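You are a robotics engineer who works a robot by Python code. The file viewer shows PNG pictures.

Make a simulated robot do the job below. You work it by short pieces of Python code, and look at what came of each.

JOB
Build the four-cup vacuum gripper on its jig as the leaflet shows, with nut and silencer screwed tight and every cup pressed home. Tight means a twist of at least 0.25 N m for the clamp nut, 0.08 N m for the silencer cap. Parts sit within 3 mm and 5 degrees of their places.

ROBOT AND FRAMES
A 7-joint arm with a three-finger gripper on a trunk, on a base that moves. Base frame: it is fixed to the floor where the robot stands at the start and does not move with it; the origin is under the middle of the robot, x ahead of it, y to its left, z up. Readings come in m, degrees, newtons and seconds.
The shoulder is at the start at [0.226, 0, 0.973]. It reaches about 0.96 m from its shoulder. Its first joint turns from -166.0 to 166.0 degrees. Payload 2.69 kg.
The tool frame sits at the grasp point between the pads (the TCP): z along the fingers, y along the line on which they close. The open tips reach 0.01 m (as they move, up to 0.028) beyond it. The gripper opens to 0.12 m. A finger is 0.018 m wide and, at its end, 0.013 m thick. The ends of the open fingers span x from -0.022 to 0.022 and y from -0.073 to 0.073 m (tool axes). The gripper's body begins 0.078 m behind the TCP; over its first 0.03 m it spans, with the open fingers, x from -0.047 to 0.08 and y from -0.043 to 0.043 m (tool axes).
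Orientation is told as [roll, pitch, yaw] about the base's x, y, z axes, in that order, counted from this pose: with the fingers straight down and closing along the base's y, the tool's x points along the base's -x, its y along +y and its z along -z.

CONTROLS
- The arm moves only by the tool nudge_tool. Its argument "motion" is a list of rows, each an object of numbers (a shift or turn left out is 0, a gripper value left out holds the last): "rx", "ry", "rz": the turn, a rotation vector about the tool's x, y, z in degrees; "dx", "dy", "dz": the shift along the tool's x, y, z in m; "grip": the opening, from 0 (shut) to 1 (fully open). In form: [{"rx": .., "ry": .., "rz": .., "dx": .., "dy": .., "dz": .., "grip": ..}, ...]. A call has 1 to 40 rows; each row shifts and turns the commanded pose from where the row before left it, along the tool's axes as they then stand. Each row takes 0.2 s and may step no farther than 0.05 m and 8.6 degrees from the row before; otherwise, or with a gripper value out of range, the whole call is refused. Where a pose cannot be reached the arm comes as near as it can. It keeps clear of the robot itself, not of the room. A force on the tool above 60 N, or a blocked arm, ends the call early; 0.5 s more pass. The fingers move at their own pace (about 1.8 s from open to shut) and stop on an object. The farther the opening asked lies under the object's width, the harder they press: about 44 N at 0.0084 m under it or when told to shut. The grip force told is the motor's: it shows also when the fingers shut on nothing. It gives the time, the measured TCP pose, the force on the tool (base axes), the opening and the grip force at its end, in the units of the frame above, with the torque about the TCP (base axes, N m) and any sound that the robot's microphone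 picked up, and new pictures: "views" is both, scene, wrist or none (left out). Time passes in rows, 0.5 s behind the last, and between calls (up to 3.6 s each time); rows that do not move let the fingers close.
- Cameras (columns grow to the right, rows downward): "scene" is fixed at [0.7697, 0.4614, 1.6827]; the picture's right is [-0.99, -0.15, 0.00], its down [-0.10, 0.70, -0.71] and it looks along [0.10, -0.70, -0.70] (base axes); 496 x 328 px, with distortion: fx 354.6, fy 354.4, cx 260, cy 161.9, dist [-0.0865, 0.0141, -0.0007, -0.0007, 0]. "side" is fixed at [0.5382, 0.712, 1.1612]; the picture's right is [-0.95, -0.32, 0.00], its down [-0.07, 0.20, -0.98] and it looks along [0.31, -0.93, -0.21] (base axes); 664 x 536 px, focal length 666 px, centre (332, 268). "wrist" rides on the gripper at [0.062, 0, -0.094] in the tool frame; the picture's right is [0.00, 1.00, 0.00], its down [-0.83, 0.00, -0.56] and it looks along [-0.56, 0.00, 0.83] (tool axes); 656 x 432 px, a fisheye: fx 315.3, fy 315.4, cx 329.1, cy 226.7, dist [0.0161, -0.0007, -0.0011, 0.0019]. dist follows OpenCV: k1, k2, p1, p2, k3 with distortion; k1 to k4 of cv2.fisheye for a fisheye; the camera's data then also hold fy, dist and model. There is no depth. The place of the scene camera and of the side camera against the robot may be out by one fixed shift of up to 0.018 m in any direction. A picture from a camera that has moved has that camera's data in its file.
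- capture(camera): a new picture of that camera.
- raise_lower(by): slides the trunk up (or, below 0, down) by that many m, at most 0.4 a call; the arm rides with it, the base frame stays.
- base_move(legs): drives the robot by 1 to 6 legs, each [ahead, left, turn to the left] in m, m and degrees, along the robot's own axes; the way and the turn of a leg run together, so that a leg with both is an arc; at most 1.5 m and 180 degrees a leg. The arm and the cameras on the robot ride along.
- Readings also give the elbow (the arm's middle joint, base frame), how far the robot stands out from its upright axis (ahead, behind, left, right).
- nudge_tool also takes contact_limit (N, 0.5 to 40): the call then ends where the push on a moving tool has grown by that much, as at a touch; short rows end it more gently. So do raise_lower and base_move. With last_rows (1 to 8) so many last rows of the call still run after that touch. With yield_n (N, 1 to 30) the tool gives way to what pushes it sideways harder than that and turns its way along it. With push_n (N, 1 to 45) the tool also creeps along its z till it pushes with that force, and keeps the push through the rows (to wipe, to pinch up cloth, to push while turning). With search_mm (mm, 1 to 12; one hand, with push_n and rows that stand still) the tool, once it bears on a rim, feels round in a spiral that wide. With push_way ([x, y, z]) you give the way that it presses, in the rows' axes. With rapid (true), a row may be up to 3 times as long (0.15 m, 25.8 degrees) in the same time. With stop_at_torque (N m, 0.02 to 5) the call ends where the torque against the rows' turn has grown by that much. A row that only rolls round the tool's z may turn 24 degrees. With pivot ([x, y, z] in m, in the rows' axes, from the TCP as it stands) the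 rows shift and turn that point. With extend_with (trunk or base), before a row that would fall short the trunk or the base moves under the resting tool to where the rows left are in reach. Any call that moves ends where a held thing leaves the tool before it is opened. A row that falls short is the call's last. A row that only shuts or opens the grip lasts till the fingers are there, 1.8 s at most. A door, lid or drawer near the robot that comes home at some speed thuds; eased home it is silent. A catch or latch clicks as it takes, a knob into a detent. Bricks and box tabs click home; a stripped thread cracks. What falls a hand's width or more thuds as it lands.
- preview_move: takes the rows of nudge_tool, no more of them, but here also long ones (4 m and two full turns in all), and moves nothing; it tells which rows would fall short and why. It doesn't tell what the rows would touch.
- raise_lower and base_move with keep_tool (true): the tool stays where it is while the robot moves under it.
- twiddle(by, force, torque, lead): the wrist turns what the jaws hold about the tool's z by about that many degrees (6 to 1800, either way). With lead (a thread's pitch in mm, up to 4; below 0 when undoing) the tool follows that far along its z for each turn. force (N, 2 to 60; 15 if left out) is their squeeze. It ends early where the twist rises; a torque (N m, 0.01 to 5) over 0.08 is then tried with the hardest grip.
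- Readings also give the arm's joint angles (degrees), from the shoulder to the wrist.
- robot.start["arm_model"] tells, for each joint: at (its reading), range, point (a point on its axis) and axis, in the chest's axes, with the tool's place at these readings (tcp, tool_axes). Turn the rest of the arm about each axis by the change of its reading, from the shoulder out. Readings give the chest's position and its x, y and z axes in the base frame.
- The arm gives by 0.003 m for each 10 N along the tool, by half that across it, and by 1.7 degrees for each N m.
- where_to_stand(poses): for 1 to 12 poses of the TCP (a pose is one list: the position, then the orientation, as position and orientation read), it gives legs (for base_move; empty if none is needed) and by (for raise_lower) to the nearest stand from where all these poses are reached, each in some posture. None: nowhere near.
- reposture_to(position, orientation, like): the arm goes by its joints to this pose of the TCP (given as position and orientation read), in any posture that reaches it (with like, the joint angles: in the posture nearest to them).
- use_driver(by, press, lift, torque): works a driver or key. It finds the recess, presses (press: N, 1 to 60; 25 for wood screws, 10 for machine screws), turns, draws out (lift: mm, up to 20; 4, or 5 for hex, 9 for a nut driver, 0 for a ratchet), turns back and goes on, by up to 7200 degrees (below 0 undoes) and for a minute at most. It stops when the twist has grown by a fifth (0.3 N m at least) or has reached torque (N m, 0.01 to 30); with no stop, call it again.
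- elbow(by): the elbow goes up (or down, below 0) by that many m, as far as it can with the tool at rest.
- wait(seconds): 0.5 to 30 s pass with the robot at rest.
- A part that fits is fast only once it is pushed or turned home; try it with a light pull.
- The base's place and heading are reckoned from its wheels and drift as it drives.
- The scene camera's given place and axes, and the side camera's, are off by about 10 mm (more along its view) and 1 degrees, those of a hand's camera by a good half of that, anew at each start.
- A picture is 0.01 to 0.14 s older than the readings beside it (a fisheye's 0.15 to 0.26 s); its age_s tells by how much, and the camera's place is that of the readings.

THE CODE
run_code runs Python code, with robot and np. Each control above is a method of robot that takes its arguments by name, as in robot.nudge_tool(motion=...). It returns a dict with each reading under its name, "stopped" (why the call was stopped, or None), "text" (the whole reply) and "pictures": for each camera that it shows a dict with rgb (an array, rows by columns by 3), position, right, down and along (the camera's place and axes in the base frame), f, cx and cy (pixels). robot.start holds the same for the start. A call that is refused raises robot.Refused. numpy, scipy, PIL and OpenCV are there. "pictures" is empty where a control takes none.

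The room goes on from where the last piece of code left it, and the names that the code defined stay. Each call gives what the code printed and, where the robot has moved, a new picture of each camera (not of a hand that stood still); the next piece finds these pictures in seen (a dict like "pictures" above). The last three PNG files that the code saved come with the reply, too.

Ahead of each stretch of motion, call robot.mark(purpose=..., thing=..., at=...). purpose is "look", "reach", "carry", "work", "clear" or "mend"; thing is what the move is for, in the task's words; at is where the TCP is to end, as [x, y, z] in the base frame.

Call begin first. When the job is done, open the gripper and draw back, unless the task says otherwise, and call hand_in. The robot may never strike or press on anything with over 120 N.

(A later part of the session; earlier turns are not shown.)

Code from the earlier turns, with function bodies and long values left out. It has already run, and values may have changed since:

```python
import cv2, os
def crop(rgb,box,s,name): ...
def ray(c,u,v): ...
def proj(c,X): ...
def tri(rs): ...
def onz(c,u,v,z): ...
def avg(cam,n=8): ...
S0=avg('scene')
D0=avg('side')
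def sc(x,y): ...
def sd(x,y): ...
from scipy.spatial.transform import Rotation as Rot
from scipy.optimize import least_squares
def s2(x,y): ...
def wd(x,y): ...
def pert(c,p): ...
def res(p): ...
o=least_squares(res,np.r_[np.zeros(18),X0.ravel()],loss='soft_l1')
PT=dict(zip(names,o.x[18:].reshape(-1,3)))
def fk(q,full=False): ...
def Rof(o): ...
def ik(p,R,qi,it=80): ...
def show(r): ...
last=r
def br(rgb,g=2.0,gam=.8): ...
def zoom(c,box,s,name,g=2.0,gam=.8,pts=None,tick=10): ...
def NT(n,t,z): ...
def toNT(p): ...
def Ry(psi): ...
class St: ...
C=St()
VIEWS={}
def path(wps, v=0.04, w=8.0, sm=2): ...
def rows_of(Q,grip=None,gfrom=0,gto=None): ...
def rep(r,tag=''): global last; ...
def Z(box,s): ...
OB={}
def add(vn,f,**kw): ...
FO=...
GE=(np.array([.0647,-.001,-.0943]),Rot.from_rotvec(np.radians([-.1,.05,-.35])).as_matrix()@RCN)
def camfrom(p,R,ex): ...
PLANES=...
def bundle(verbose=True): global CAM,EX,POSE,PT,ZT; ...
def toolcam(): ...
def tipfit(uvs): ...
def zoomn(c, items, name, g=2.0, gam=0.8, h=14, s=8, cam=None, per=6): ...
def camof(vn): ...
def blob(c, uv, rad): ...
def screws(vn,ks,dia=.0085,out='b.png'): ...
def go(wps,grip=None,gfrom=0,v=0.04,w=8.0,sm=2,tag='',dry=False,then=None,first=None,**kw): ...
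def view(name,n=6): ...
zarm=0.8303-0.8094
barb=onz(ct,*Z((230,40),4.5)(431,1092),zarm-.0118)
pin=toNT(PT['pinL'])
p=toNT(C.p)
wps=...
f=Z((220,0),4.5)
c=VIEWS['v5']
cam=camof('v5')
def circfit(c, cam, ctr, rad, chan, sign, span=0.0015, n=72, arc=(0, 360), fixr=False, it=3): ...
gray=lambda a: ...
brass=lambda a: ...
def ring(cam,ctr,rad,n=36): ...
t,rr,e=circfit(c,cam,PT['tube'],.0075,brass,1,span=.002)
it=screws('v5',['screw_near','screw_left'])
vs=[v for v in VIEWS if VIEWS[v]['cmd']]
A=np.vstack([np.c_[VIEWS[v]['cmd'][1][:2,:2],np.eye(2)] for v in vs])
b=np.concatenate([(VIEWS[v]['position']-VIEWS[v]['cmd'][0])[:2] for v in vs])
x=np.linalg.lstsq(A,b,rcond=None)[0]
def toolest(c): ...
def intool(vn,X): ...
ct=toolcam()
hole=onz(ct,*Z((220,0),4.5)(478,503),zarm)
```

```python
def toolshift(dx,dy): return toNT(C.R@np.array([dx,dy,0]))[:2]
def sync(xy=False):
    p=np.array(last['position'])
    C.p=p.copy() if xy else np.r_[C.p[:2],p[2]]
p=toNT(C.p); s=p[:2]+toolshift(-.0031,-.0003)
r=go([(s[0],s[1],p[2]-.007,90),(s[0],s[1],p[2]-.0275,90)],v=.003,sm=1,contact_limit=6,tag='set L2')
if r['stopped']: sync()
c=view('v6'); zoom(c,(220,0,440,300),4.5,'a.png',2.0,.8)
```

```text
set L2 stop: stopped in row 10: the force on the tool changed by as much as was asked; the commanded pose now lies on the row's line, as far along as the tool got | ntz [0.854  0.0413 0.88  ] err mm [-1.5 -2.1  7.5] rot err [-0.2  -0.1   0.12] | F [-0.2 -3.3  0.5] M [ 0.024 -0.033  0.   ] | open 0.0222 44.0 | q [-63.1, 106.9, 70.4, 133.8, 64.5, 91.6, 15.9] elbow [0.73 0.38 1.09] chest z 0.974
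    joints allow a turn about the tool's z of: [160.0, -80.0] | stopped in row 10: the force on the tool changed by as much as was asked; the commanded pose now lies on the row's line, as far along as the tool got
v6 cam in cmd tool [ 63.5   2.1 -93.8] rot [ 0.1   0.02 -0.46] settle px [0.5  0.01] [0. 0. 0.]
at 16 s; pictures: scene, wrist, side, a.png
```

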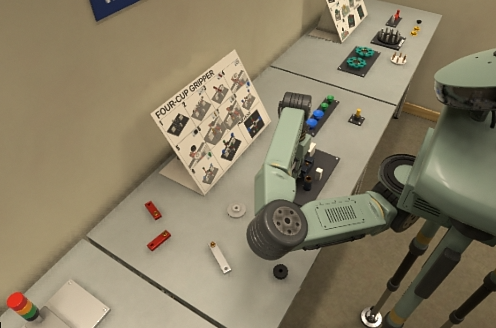

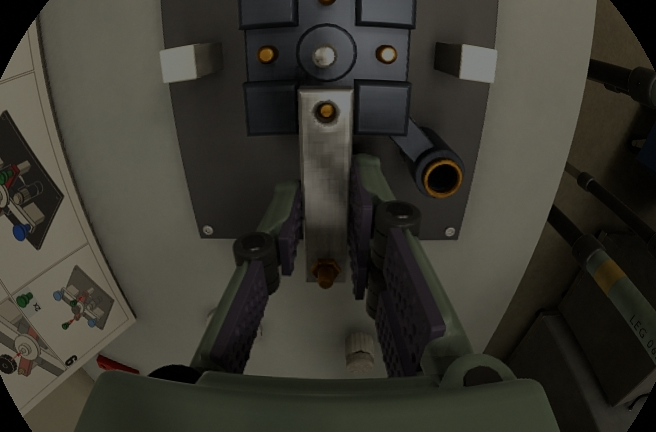

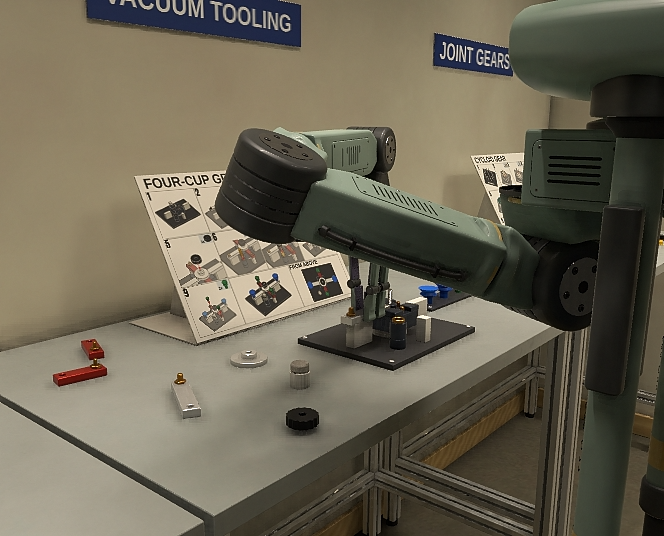

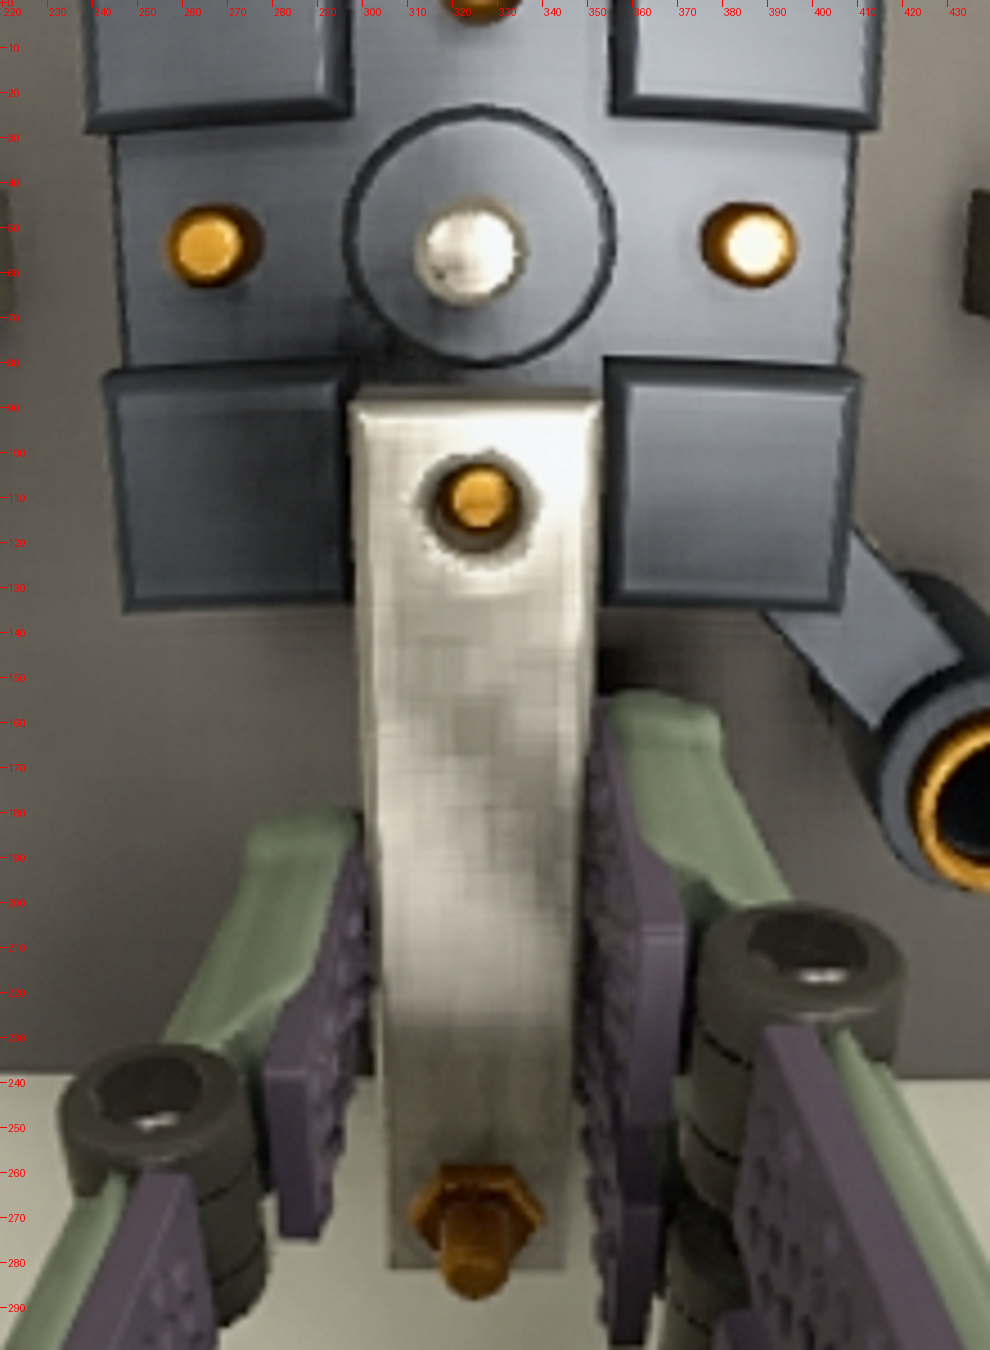

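```python
def pnp(vn,ob,prior=True):
    # tool pose of one view from known points
    p0,R0_=toolest(VIEWS[vn]); ks=list(ob); X=np.array([PT[k] for k in ks]); U=np.array([ob[k] for k in ks])
    def res(d): return np.r_[((proj(camfrom(p0+d[:3],Rot.from_rotvec(d[3:]).as_matrix()@R0_,EX),X)-U)/.35).ravel(),d[:3]/.003,d[3:]/np.array([.002,.002,.005])]
    s=least_squares(res,np.zeros(6),x_scale=.001,loss='soft_l1'); d=s.x
    POSE[vn]=(p0+d[:3],Rot.from_rotvec(d[3:]).as_matrix()@R0_); CAM[vn]=camfrom(*POSE[vn],EX)
    print(vn,'pose-est mm',(toNT(d[:3])*1e3).round(1),'deg',np.degrees(toNT(d[3:])).round(2),'pose-cmd',(toNT(POSE[vn][0]-VIEWS[vn]['cmd'][0])*1e3).round(1),'res px',(s.fun[:-6]*.35).round(1))
    for k in ks: OB[k][vn]=tuple(ob[k])
f=Z((220,0),4.5)
pnp('v6',dict(pinB=f(205,247),pinF=f(754,246),stud=f(466,254),pinL=f(478,497)))
print(intool('v6',PT['pinL']),hole,'support z in tool',intool('v6',PT['supL1'])[2])
```

```text
v6 pose-est mm [-0.4 -0.6  0.5] deg [ 0.02 -0.02  0.14] pose-cmd [-0.6 -1.2  0.3] res px [ 0.  -0.  -0.2 -0.2  0.1 -0.1  0.   0.6]
[0.04345027 0.00045274 0.02382517] [0.04379403 0.00049213 0.0209    ] support z in tool 0.03255467706854283
at 16 s; pictures: none, as the robot has not moved
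```

```python
c=view('v6b'); print(c['age_s'],VIEWS['v6']['age_s'],c['position']-VIEWS['v6']['position'])
def track(a,b,uv,h=10):
    ga=a['rgb'].mean(2).astype(np.float32);gb=b['rgb'].mean(2).astype(np.float32)
    p,st,_=cv2.calcOpticalFlowPyrLK(br(ga).astype(np.uint8),br(gb).astype(np.uint8),np.float32([[uv]]),None,winSize=(2*h+1,2*h+1),maxLevel=2)
    return p[0,0]
for uv in[(265,54),(387,54),(323,56),(208,231),(450,232),(443,178),(325,272)]: print(uv,(track(VIEWS['v6'],c,uv)-uv).round(2))
```

```text
v6b cam in cmd tool [ 63.5   2.1 -93.8] rot [ 0.1   0.02 -0.46] settle px [0.5  0.01] [0. 0. 0.]
0.238 0.238 [0. 0. 0.]
(265, 54) [0.01 0.01]
(387, 54) [-0.01  0.  ]
(323, 56) [-0.02  0.01]
(208, 231) [ 0.01 -0.02]
(450, 232) [-0.01 -0.01]
(443, 178) [ 0.04 -0.02]
(325, 272) [ 0.01 -0.03]
at 16 s; pictures: none, as the robot has not moved
```

```python
def go(wps,grip=None,gfrom=0,v=0.04,w=8.0,sm=2,tag='',dry=False,then=None,first=None,still=2,**kw):
    Q=path(wps,v,w,sm); rows,p,R=rows_of(Q,grip,gfrom)
    if first is not None: rows=[dict(grip=float(first))]+rows
    if then is not None: rows+=[dict(dz=0.),dict(grip=float(then))]
    else: rows+=[dict(dz=0.)]*still
    if dry:
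        print(len(rows),robot.preview_move(motion=rows)['text']); return
    r=robot.nudge_tool(motion=rows,**kw)
    C.p=p;C.R=R;C.psi=Q[-1][3]
    for gg in(first,grip,then):
        if gg is not None: C.g=gg
    rep(r,tag); return r
def view(name,n=6):
    c=avg('wrist',n); c['cmd']=(C.p.copy(),C.R.copy()); c['read']=(np.array(last['position']),Rof(last['orientation'])); c['open']=last['opening']; VIEWS[name]=c
    return c
del VIEWS['v6b']
p=toNT(C.p)
r=go([(p[0]-.0003,p[1]-.0009,p[2]-.0008,90),(p[0]-.0003,p[1]-.0009,p[2]-.005,90)],v=.0012,sm=1,contact_limit=7,tag='seat L2')
if r['stopped']: sync()
c=view('v7'); zoom(c,(220,0,440,300),4.5,'a.png',2.0,.8); zoom(avg('side'),(320,270,450,370),9,'b.png',1.2,.9)
```

```text
seat L2 stop: stopped in row 5: the force on the tool changed by as much as was asked; the commanded pose now lies on the row's line, as far along as the tool got | ntz [0.8539 0.0413 0.8799] err mm [-1.3 -1.3  4.9] rot err [-0.1  -0.1   0.12] | F [ 0.  -0.6  0.4] M [0.011 0.026 0.   ] | open 0.0222 44.0 | q [-62.9, 107.0, 70.5, 133.7, 64.5, 91.6, 15.9] elbow [0.72 0.38 1.09] chest z 0.974
    joints allow a turn about the tool's z of: [160.0, -80.0] | stopped in row 5: the force on the tool changed by as much as was asked; the commanded pose now lies on the row's line, as far along as the tool got
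at 18 s; pictures: scene, wrist, side, a.png, b.png
```

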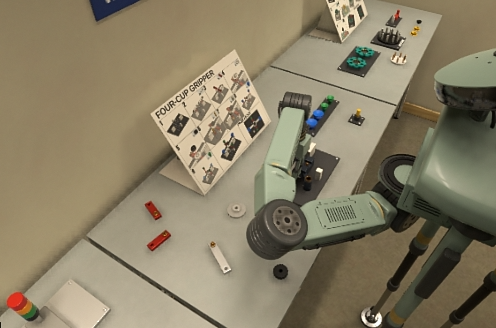

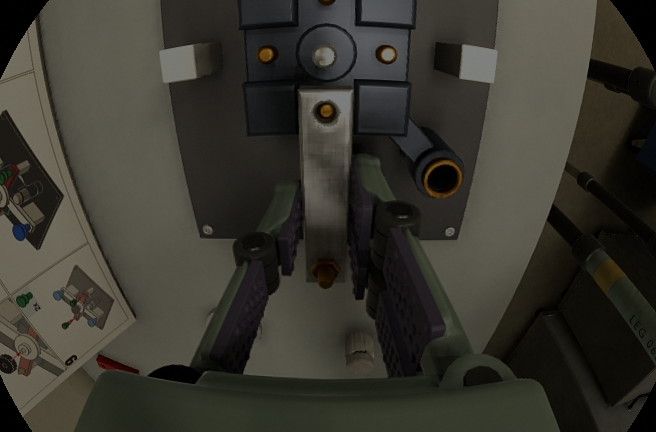

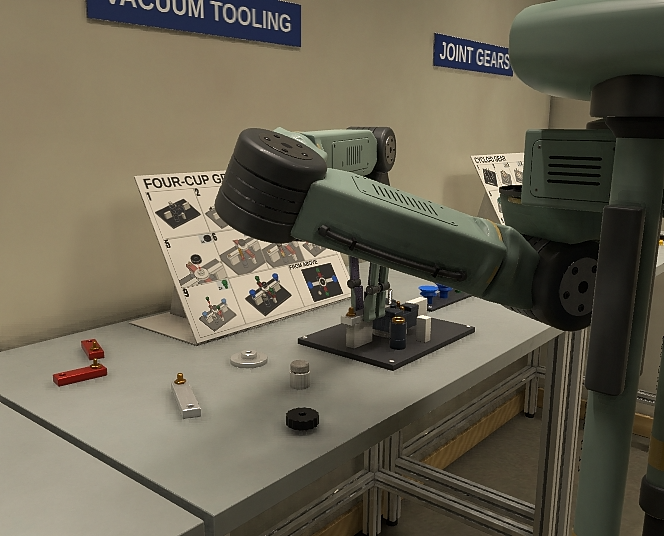

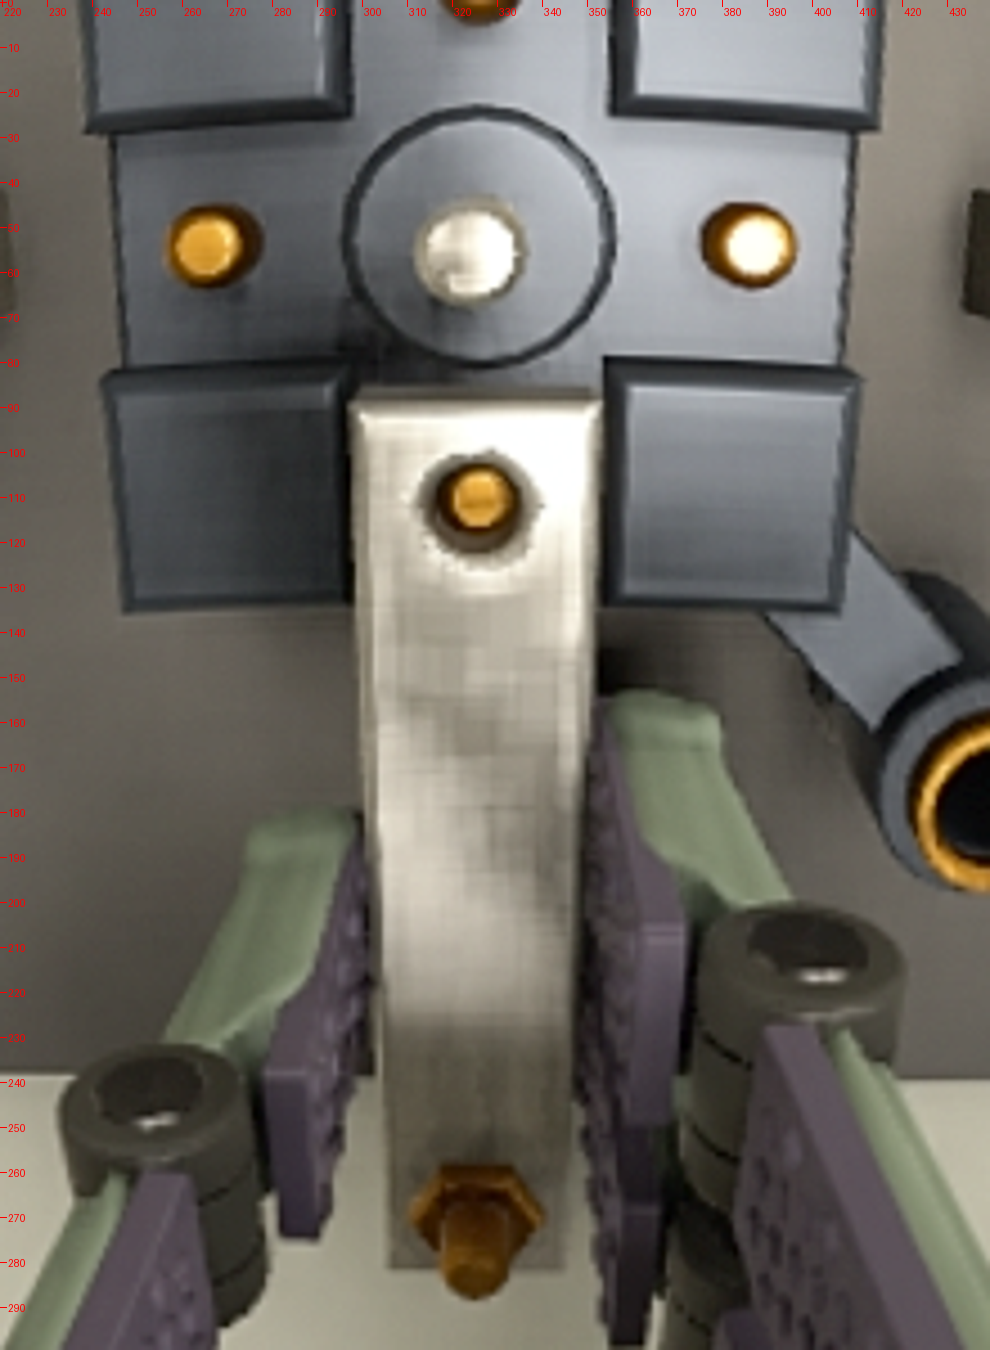

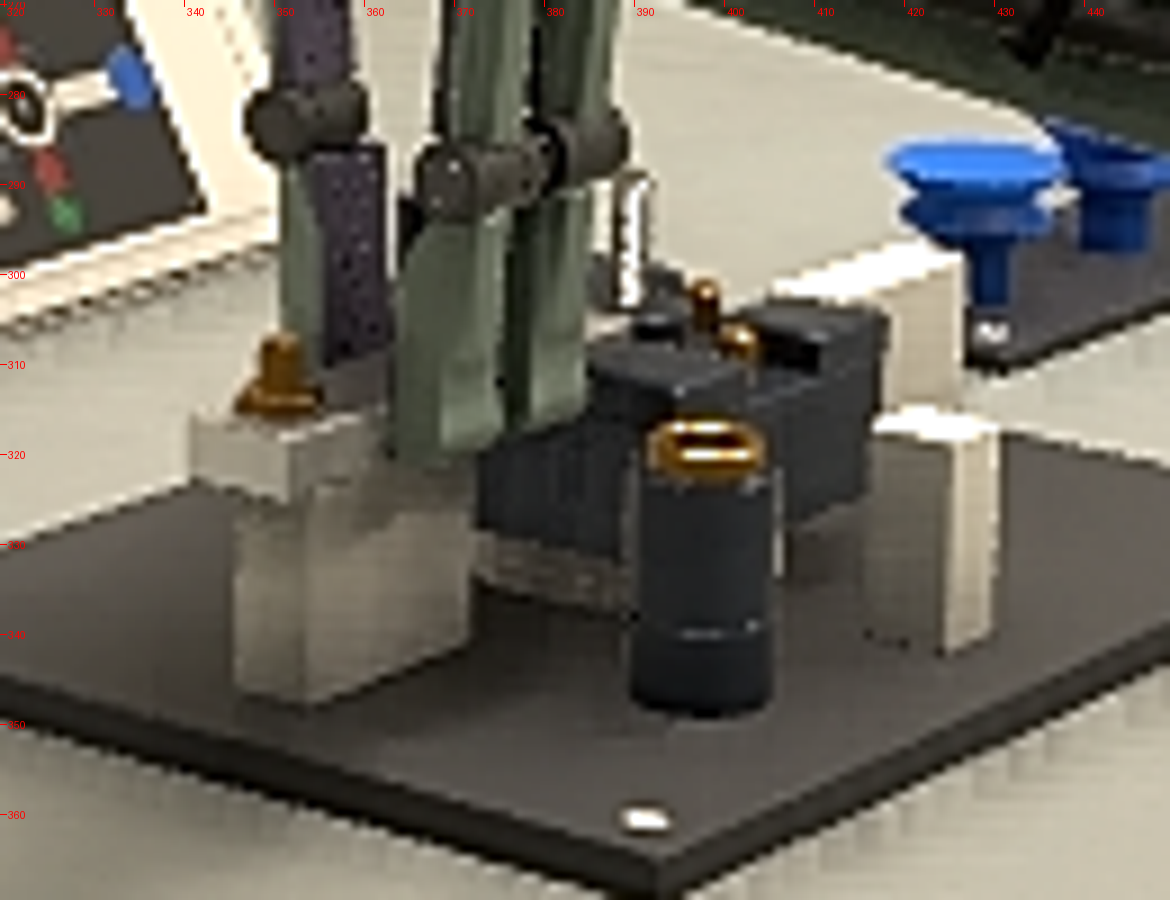

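```python
def armpose(h,b,d,flip):
    h,b=toNT(h),toNT(b); u=(b-h)[:2]/np.linalg.norm((b-h)[:2]); ps=np.degrees(np.arctan2(u[1],u[0]))+(180 if flip else 0); return h[:2]+d*u,ps
g,ps=armpose(PT['L1hole'],PT['L1barb'],.043,True); print(g,ps)
p=toNT(C.p)
robot.mark(purpose='clear',thing='long arm',at=NT(p[0],p[1],0.915).tolist())
r=robot.nudge_tool(motion=[dict(grip=.034/.12)]); C.g=.034/.12; rep(r,'release')
robot.mark(purpose='reach',thing='second long arm',at=NT(g[0],g[1],0.83).tolist())
go([(p[0],p[1],0.925,90),(g[0]-.005,g[1]-.04,0.90,ps-3),(g[0],g[1],0.865,ps)],tag='over L1')
c=view('v8'); zoom(c,(200,40,460,330),4.5,'a.png',2.0,.8,pts=proj(camof('v8'),np.array([PT['L1hole'],PT['L1barb']])))
```

```text
[0.89995825 0.36445999] 151.2186247606466
release stop: None | ntz [0.8536 0.0425 0.8802] err mm [-1.5 -0.1  0.3] rot err [-0.1  -0.1   0.12] | F [ 1.  -0.4  0.6] M [-0.028 -0.011  0.04 ] | open 0.0343 0.1 | q [-63.1, 106.9, 70.4, 133.8, 64.5, 91.7, 16.0] elbow [0.72 0.38 1.08] chest z 0.974
    mean force: [0.14, -0.19, 0.33] | joints allow a turn about the tool's z of: [160.0, -80.0]
over L1 stop: None | ntz [0.898  0.3651 0.8649] err mm [-1.9  0.7 -0.1] rot err [0.05 0.09 0.11] | F [ 0.1 -0.4  0.1] M [ 0.013 -0.006 -0.01 ] | open 0.0343 0.0 | q [-94.3, 101.3, 78.7, 110.6, 75.4, 96.4, 10.6] elbow [0.55 0.44 1.05] chest z 0.974
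    mean force: [0.25, 0.5, -0.08] | joints allow a turn about the tool's z of: [160.0, -100.0]
at 21 s; pictures: scene, wrist, side, a.png
```

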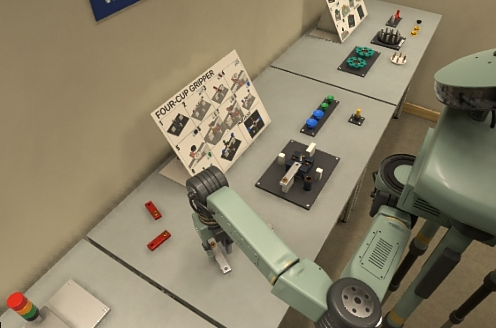

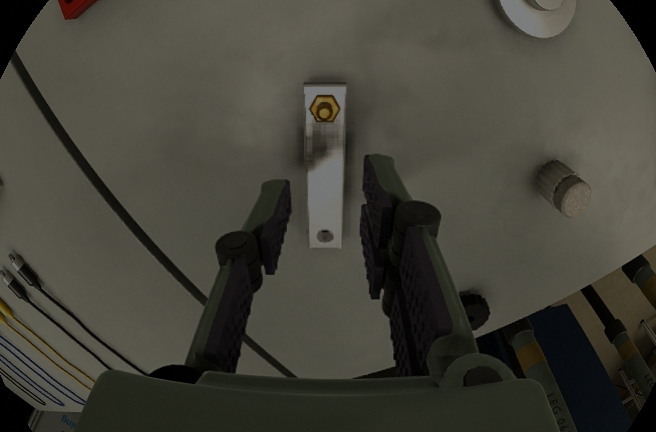

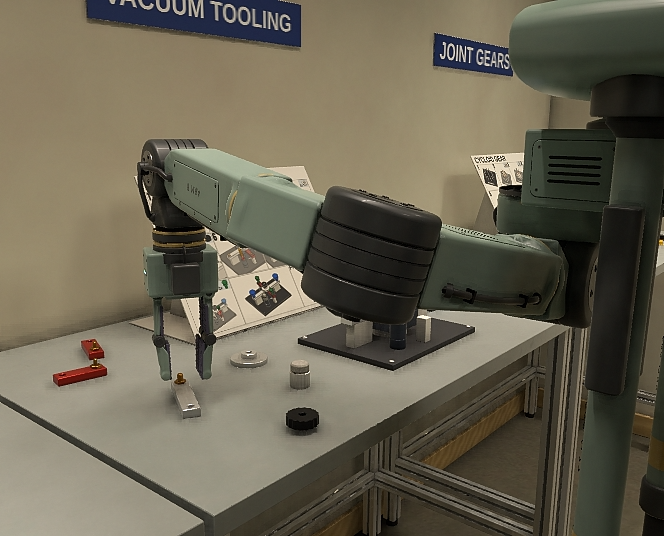

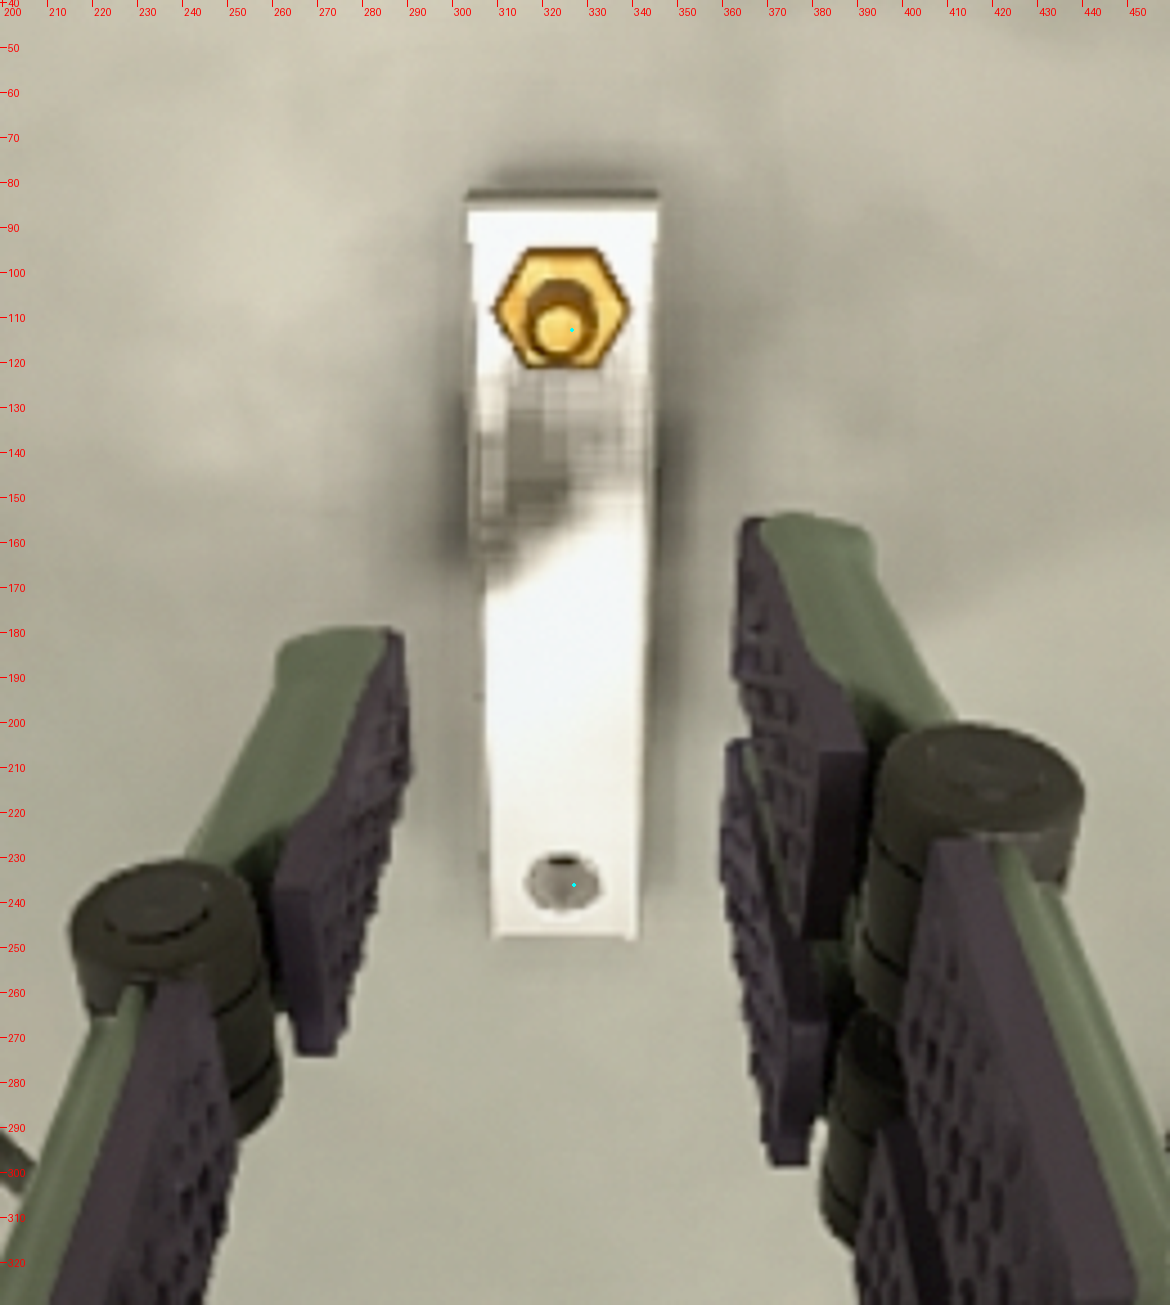

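```python
f=Z((200,40),4.5); add('v8',f,L1hole=(563,883),L1barb=(559,329))
ct=toolcam(); p=toNT(C.p); h=onz(ct,*f(563,883),p[2]-.8099); b=onz(ct,*f(559,329),p[2]-.8215); print(h,b)
u=(b-h)[:2]/np.linalg.norm((b-h)[:2]); dps=-np.degrees(np.arctan2(u[1],u[0])); gt=h[:2]+.043*u; print(gt,dps)
s=p[:2]+toolshift(*gt); ps=C.psi+dps
go([(s[0],s[1],0.850,ps),(s[0],s[1],0.8298,ps)],v=.015,then=0.011/.12,tag='grasp L1')
c=view('v9'); zoom(c,(230,40,430,330),4.5,'a.png',1.6,.8)
```

```text
[-0.04155351 -0.00103949  0.0551    ] [ 0.03800575 -0.0009014   0.0435    ]
[ 0.00144643 -0.00096486] -0.09944895003788173
grasp L1 stop: None | ntz [0.8999 0.3654 0.8296] err mm [-1.8  0.8 -0.2] rot err [0.05 0.09 0.1 ] | F [-0.3 -0.1  0. ] M [ 0.03 -0.02  0.02] | open 0.022 40.8 | q [-94.3, 99.0, 82.2, 112.0, 78.8, 93.8, 10.1] elbow [0.55 0.45 1.04] chest z 0.974
    mean force: [-0.11, -0.05, 0.05] | joints allow a turn about the tool's z of: [160.0, -150.0]
at 23 s; pictures: scene, wrist, side, a.png
```

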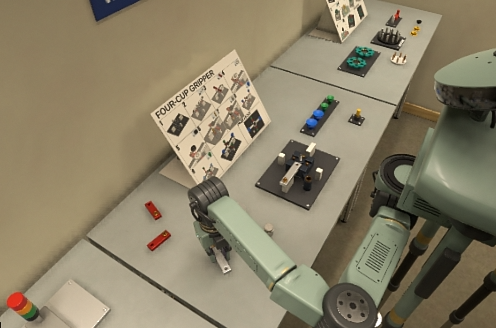

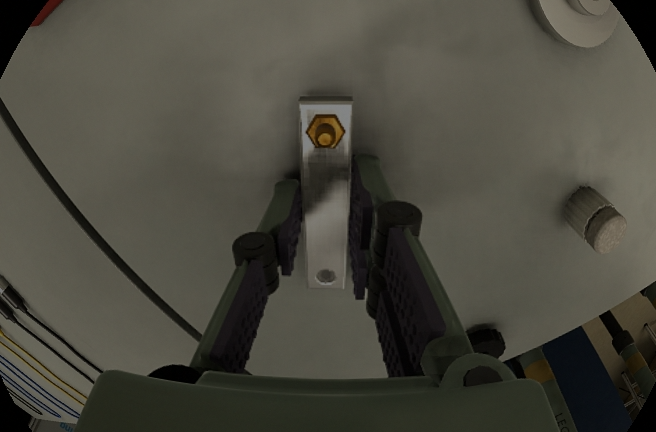

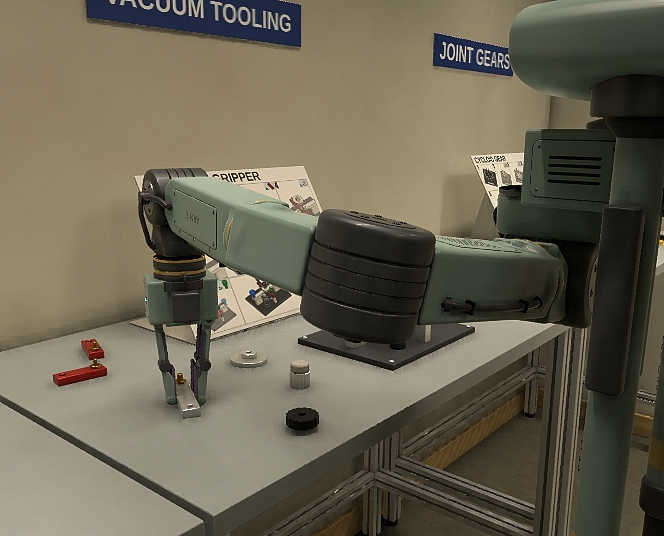

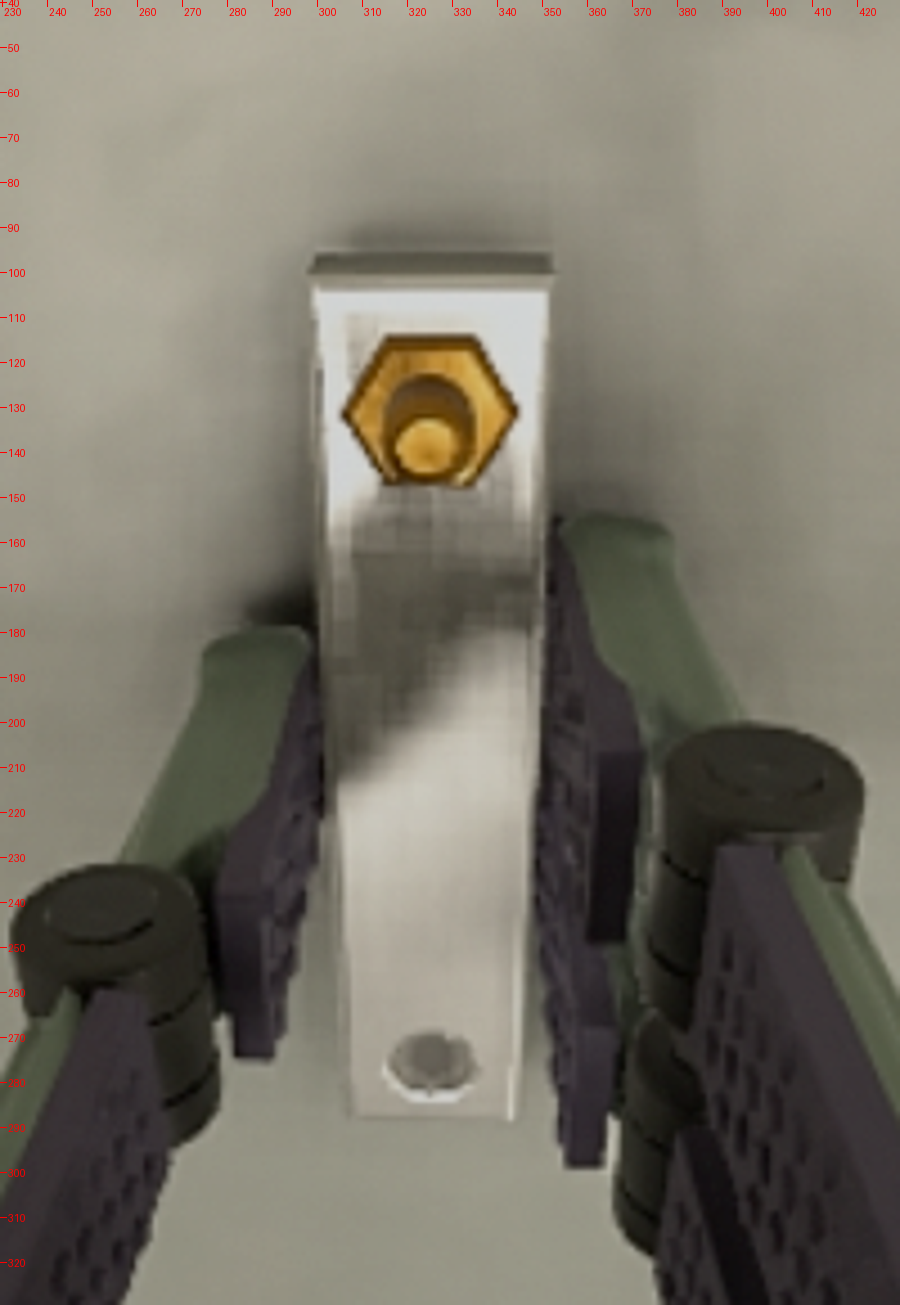

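```python
def fixcmd(dn,dt,dz=0,vs=()):
    d=NT(dn,dt,dz); C.p=C.p+d
    for v in vs: VIEWS[v]['cmd']=(VIEWS[v]['cmd'][0]+d,VIEWS[v]['cmd'][1])
fixcmd(-.0017,.0006,0,('v8','v9'))
STALE={'v2':np.r_[.003,.003,.002,.0015,.0015,.008],'v3':np.r_[.0007,.0007,.003,.0015,.0015,.002],'v5':np.r_[.001,.001,.004,.0015,.0015,.002],'v0':np.r_[.01,.01,.001,.002,.002,.02],'v6':np.r_[[.001]*3,[.002]*3],'v1':np.r_[.001,.001,.0006,[.0015]*1,.0015,.002] if False else np.r_[.001,.001,.0006,.0015,.0015,.002]}
import inspect
def bundle(verbose=True):
    global PT,EX,CAM,POSE,ZT
    vs=[v for v in VIEWS if any(v in o_ for o_ in OB.values())]; TP={v:toolest(VIEWS[v]) for v in vs}
    names=[k for k in OB if len(OB[k])>1]
    def cams(p):
        CA={'S':pert(S0,p[:6]),'D':pert(D0,p[6:12])};PO={}
        for i,v in enumerate(vs):
            d=p[19+6*i:25+6*i]; PO[v]=(TP[v][0]+d[:3],Rot.from_rotvec(d[3:]).as_matrix()@TP[v][1]); CA[v]=camfrom(*PO[v],p[12:18])
        return CA,PO
    m=19+6*len(vs); p0=np.zeros(m); p0[:12]=o.x[:12]; p0[12:18]=EX; CA,_=cams(p0)
    X0=np.array([tri([ray(CA[c],*uv) for c,uv in OB[k].items()])[0] for k in names])
    idx={c:[i for i,k in enumerate(names) if c in OB[k]] for c in CA}; idx={c:i for c,i in idx.items() if i}; UV={c:np.array([OB[names[i]][c] for i in idx[c]]) for c in idx}
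    def res(p,det=False):
        CA,PO=cams(p);X=p[m:].reshape(-1,3)
        rr={c:proj(CA[c],X[idx[c]])-UV[c] for c in idx}
        if det: return rr
        r=[(rr[c]/(.35 if c not in('S','D','v0') else .5)).ravel() for c in idx]
        r.append(p[:19]/np.r_[[.02]*3,[.02]*3,[.02]*3,[.02]*3,.008,.005,.01,[.01]*3,.0005])
        for i,v in enumerate(vs): r.append(p[19+6*i:25+6*i]/STALE.get(v,np.r_[[.0005]*3,[.0015]*3]))
        ct=camfrom(np.zeros(3),np.eye(3),p[12:18])
        r.append(((proj(ct,np.array([[x,y,.01+p[18]] for (x,y),_ in FO]))-np.array([uv for _,uv in FO]))/2.).ravel())
        for pl in PLANES:
            ix=[names.index(k) for k in pl if k in names]; r.append((X[ix,2]-X[ix,2].mean())/.0002)
        return np.concatenate(r)
    s=least_squares(res,np.r_[p0,X0.ravel()],loss='soft_l1',x_scale=.001)
    PT.update(zip(names,s.x[m:].reshape(-1,3)));EX=s.x[12:18];CAM,POSE=cams(s.x);ZT=.01+s.x[18]
    sd_=np.sqrt(np.diag(np.linalg.inv(s.jac.T@s.jac)))
    print('cost',s.cost.round(1),'EX mm',(EX[:3]*1e3).round(2),'deg',np.degrees(EX[3:]).round(2),'sd',(sd_[12:15]*1e3).round(2),np.degrees(sd_[15:18]).round(2),'ztip',ZT.round(4))
    rr=res(s.x,True)
    for i,v in enumerate(vs):
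        if v in rr: print(v,(toNT(s.x[19+6*i:22+6*i])*1e3).round(1),np.degrees(s.x[22+6*i:25+6*i]).round(2),'rms',np.sqrt((rr[v]**2).mean()).round(2),[(names[idx[v][j]],rr[v][j].round(1).tolist()) for j in range(len(idx[v])) if np.abs(rr[v][j]).max()>1.])
    if verbose: print('; '.join(f"{k} {toNT(PT[k]).round(4).tolist()}" for k in names if not k.startswith(('leaf','screw','rack','yp')) and k[-1] not in '234' or k in('b2','g2')))
bundle()
f=Z((230,40),4.5); ct=toolcam(); za=0.8297-PT['L1hole'][2]
hole=onz(ct,*f(431,1067),za); barb=onz(ct,*f(427,447),za-.0118); print(hole,barb,barb-hole)
pin=toNT(PT['pinR']); p=toNT(C.p); tt=pin[1]+hole[0]
robot.mark(purpose='carry',thing='second long arm',at=NT(pin[0],tt,0.8795).tolist())
go([(p[0],p[1],0.875,C.psi),(0.875,0.2,0.935,115),(pin[0],tt+.015,0.935,90),(pin[0],tt,0.92,90),(pin[0],tt,0.896,90)],tag='over pinR')
c=view('v10'); zoom(c,(220,140,440,340),6,'a.png',2.0,.8,pts=proj(camof('v10'),np.array([PT[k] for k in('pinR','pinF','pinB','stud','pinL')])))
```

```text
cost 57.5 EX mm [ 10.47   2.95 -12.11] deg [ 0.57  0.01 -0.19] sd [0.51 0.41 0.91] [0.08 0.1  0.13] ztip 0.01
v1 [-0.5  0.9  0.2] [ 0.01 -0.04  0.02] rms 0.25 [('supR2', [-1.1, -0.1])]
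v2 [ 1.2  2.1 -0.4] [0.02 0.02 0.46] rms 0.2 []
v0 [4.  2.7 0.5] [-0.11  0.04 -0.25] rms 0.47 [('tube', [0.3, 1.2])]
v3 [-0.4 -0.2  0.2] [ 0.   -0.03  0.  ] rms 0.11 []
v4 [ 0.2  0.2 -0.4] [0.01 0.03 0.01] rms 0.07 []
v5 [ 0.1 -0.3  3.6] [ 0.02  0.   -0.1 ] rms 0.17 []
v6 [-0.1 -0.3  0.4] [ 0.   -0.01  0.03] rms 0.11 []
v8 [ 0.  -0.2 -0. ] [-0.  0.  0.] rms 0.03 []
stud [0.8552, -0.0247, 0.8823]; tube [0.7999, 0.0301, 0.8541]; nut [0.7353, 0.3231, 0.8141]; sil [0.8242, 0.2297, 0.8287]; yel [0.7858, -0.3862, 0.8493]; b1 [0.9154, -0.2444, 0.8347]; b2 [0.9152, -0.3048, 0.8344]; g1 [0.9153, -0.3643, 0.8349]; g2 [0.9148, -0.4233, 0.835]; disc [0.9462, 0.2108, 0.8136]; L1hole [0.8622, 0.3866, 0.8098]; L1barb [0.9321, 0.3482, 0.8212]; R1hole [1.0773, 0.4363, 0.8098]; R1barb [1.0694, 0.3904, 0.8214]; R2hole [1.1824, 0.3348, 0.8098]; R2barb [1.1384, 0.3504, 0.8211]; L2hole [0.7506, -0.2203, 0.8098]; L2barb [0.8135, -0.2708, 0.8217]; pinF [0.8309, -0.0251, 0.8565]; pinL [0.8549, -0.0009, 0.8565]; pinB [0.879, -0.0248, 0.8565]; pinR [0.855, -0.0488, 0.8565]; supF1 [0.7793, -0.0331, 0.8478]; supL1 [0.8467, 0.0335, 0.8478]; supB1 [0.9129, -0.0325, 0.8478]
[-4.42536924e-02  1.06510540e-05  1.99311584e-02] [0.03580356 0.00017078 0.00813116] [ 0.08005725  0.00016013 -0.0118    ]
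over pinR stop: None | ntz [ 0.8567 -0.0943  0.8942] err mm [ 1.7 -1.2 -1.8] rot err [ 0.   -0.2   0.32] | F [-0.8 -0.4 -0.3] M [ 0.007 -0.019 -0.01 ] | open 0.022 43.1 | q [-37.2, 110.0, 73.7, 124.6, 64.6, 91.4, -0.8] elbow [0.83 0.27 1.11] chest z 0.9747
    mean force: [-0.27, -0.25, -1.35] | joints allow a turn about the tool's z of: [180.0, -170.0]
at 27 s; pictures: scene, wrist, side, a.png
```

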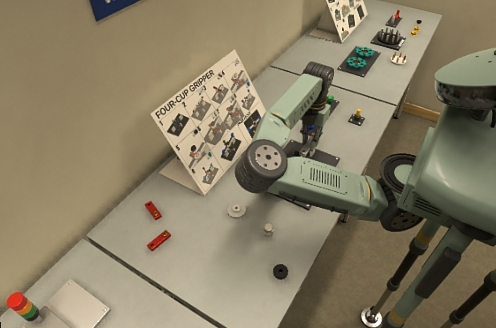

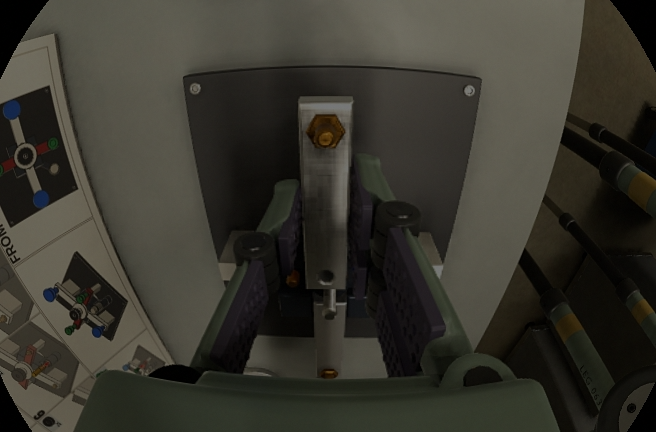

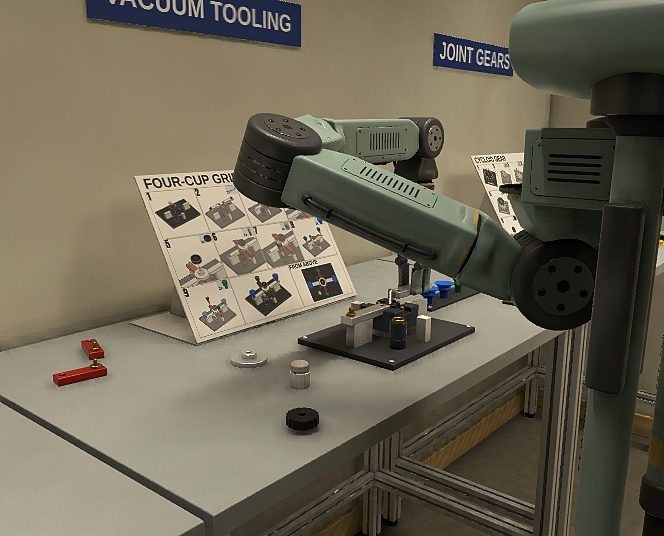

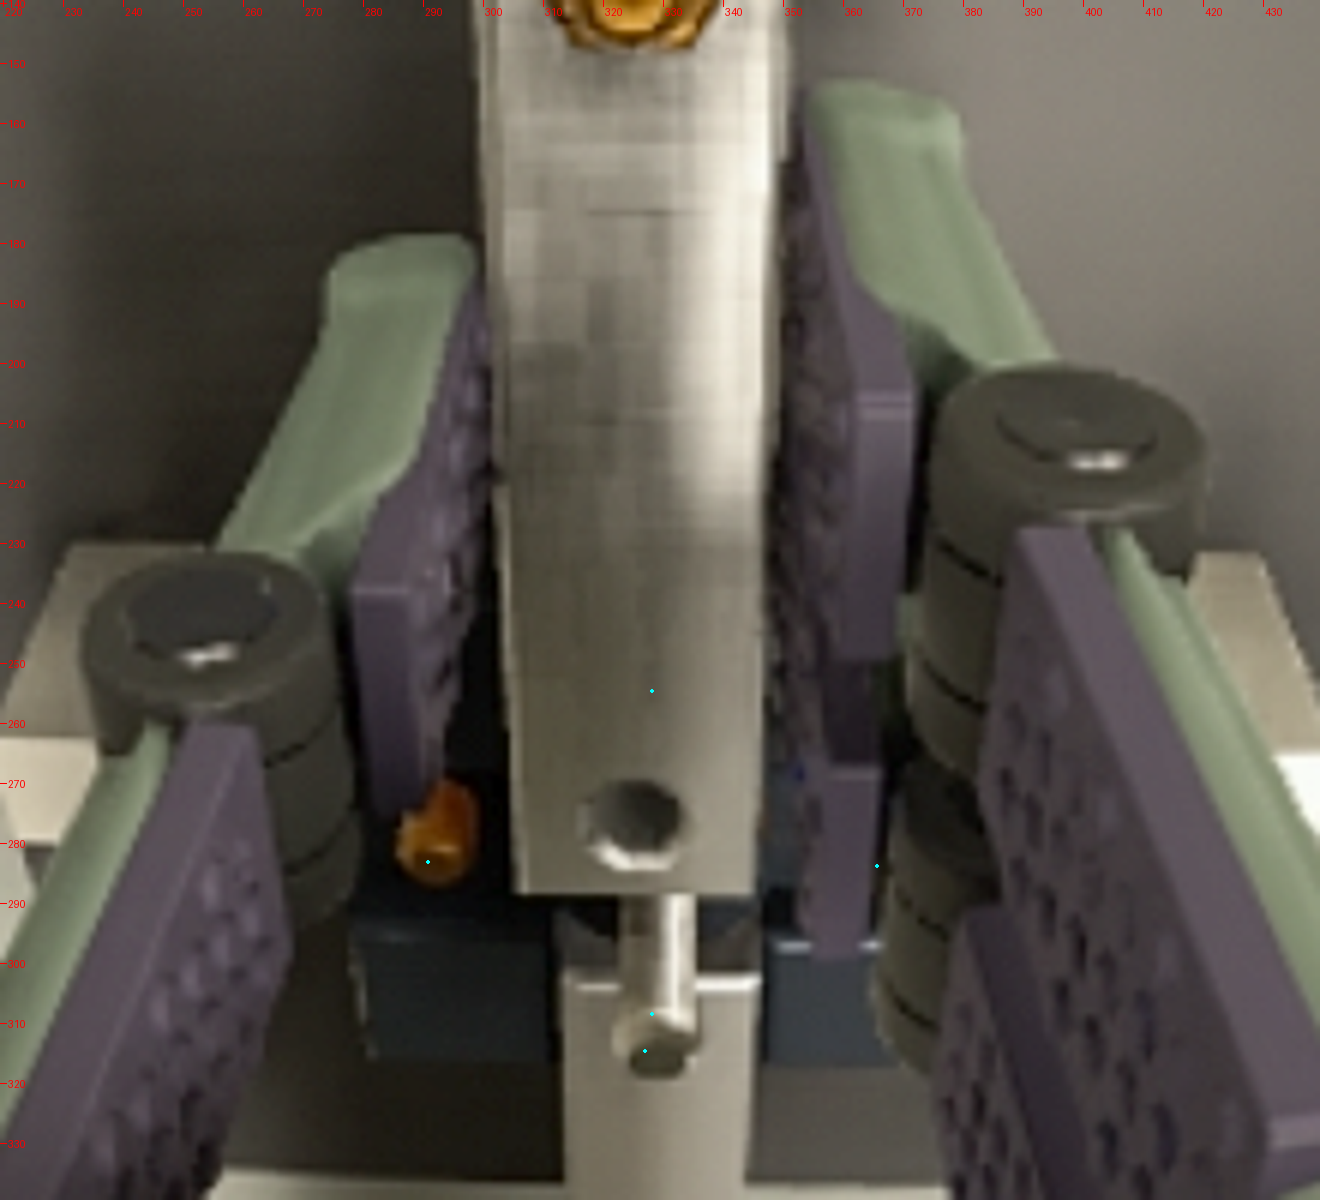

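```python
c=VIEWS['v10']; it=screws('v10',['screw_far','screw_right'],dia=.0075); zoomn(c,it,'b.png')
f=Z((220,140),6)
pnp('v10',dict(screw_far=it['screw_far'],screw_right=it['screw_right'],stud=f(658,1058),pinB=f(432,862)))
ct=toolcam(); hole=onz(ct,*f(633,825),za)
print('hole',hole,'pin',intool('v10',PT['pinR']),'pinL',intool('v10',PT['pinL']),'sup',intool('v10',PT['supL1'])[2])
zoom(c,(280,85,370,165),10,'a.png',2.0,.8)
```

```text
screw_far [193.7  87.8] [1.1 0.3]
screw_right [467.5  89.8] [1.6 0.4]
v10 pose-est mm [ 1.  -0.1 -0.5] deg [-0.    0.   -0.03] pose-cmd [ 2.4 -0.4 -0.8] res px [-0.1 -0.1 -0.   0.  -0.4 -0.3  0.7  0.7]
hole [-0.04454452 -0.0001415   0.01993116] pin [-0.04458745  0.00237525  0.03883795] pinL [-0.09256274  0.00238732  0.03883826] sup 0.04754156606687282
at 27 s; pictures: b.png, a.png
```

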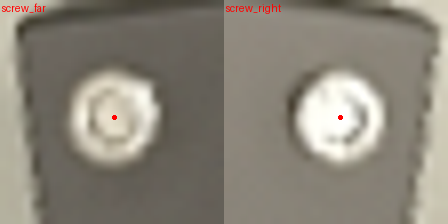

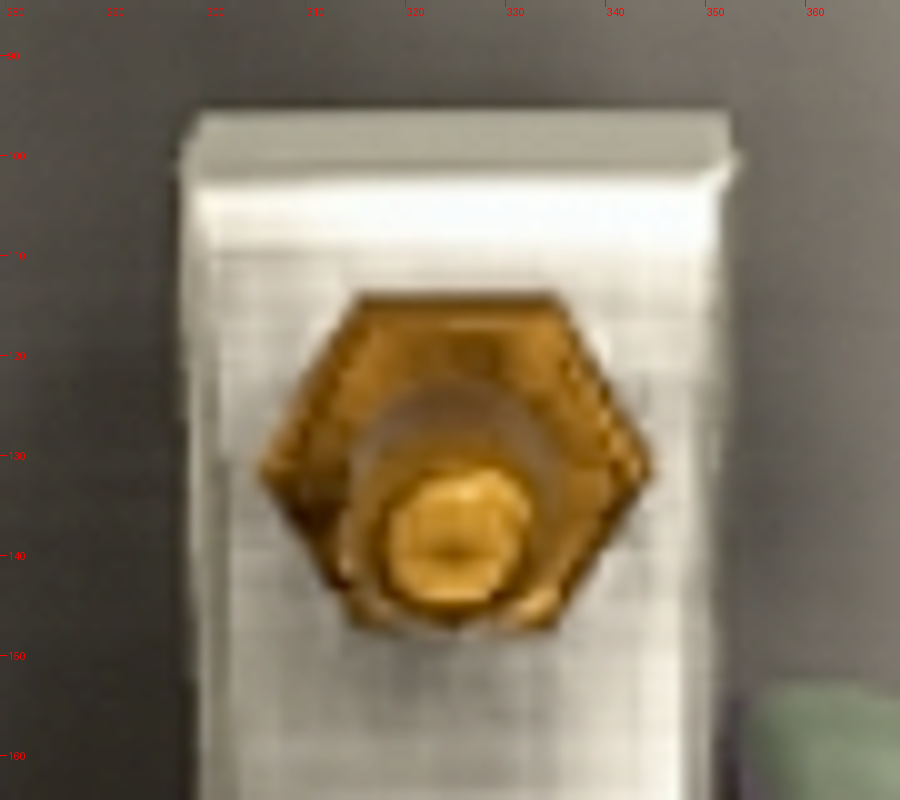

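```python
fixcmd(.0017,-.0006,0,('v8','v9','v10'))
p=toNT(C.p); s=p[:2]+toolshift(-.0002,.0024)
r=go([(s[0],s[1],p[2]-.002,90),(s[0],s[1],p[2]-.020,90)],v=.002,sm=1,contact_limit=8,tag='set L1')
if r['stopped']: sync()
c=view('v11'); zoom(c,(220,200,440,380),6,'a.png',2.0,.8); zoom(avg('side'),(320,270,450,370),9,'b.png',1.2,.9)
it=screws('v11',['screw_far','screw_right'],dia=.0075); pnp('v11',it); print('sup',intool('v11',PT['supL1'])[2],intool('v11',PT['pinR']))
```

```text
set L1 stop: stopped in row 13: the force on the tool changed by as much as was asked; the commanded pose now lies on the row's line, as far along as the tool got | ntz [ 0.8535 -0.0933  0.8794] err mm [-0.9  0.2  3.4] rot err [ 0.   -0.1   0.32] | F [-0.1 -0.8  0.7] M [ 0.03 -0.02 -0.02] | open 0.022 43.5 | q [-37.3, 109.2, 75.5, 126.1, 66.3, 90.0, -1.5] elbow [0.83 0.27 1.1 ] chest z 0.9746
    joints allow a turn about the tool's z of: [180.0, -170.0] | stopped in row 13: the force on the tool changed by as much as was asked; the commanded pose now lies on the row's line, as far along as the tool got
screw_far [180.   92.5] [ 0.4 -0.1]
screw_right [474.7  93.5] [1.8 0.2]
v11 pose-est mm [ 0.7  0.1 -0.9] deg [ 0. -0.  0.] pose-cmd [ 0.9  0.6 -0.6] res px [ 0. -0. -0. -0.]
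sup 0.031081871178309708 [-0.04404848  0.00012108  0.0223939 ]
at 30 s; pictures: scene, wrist, side, a.png, b.png
```

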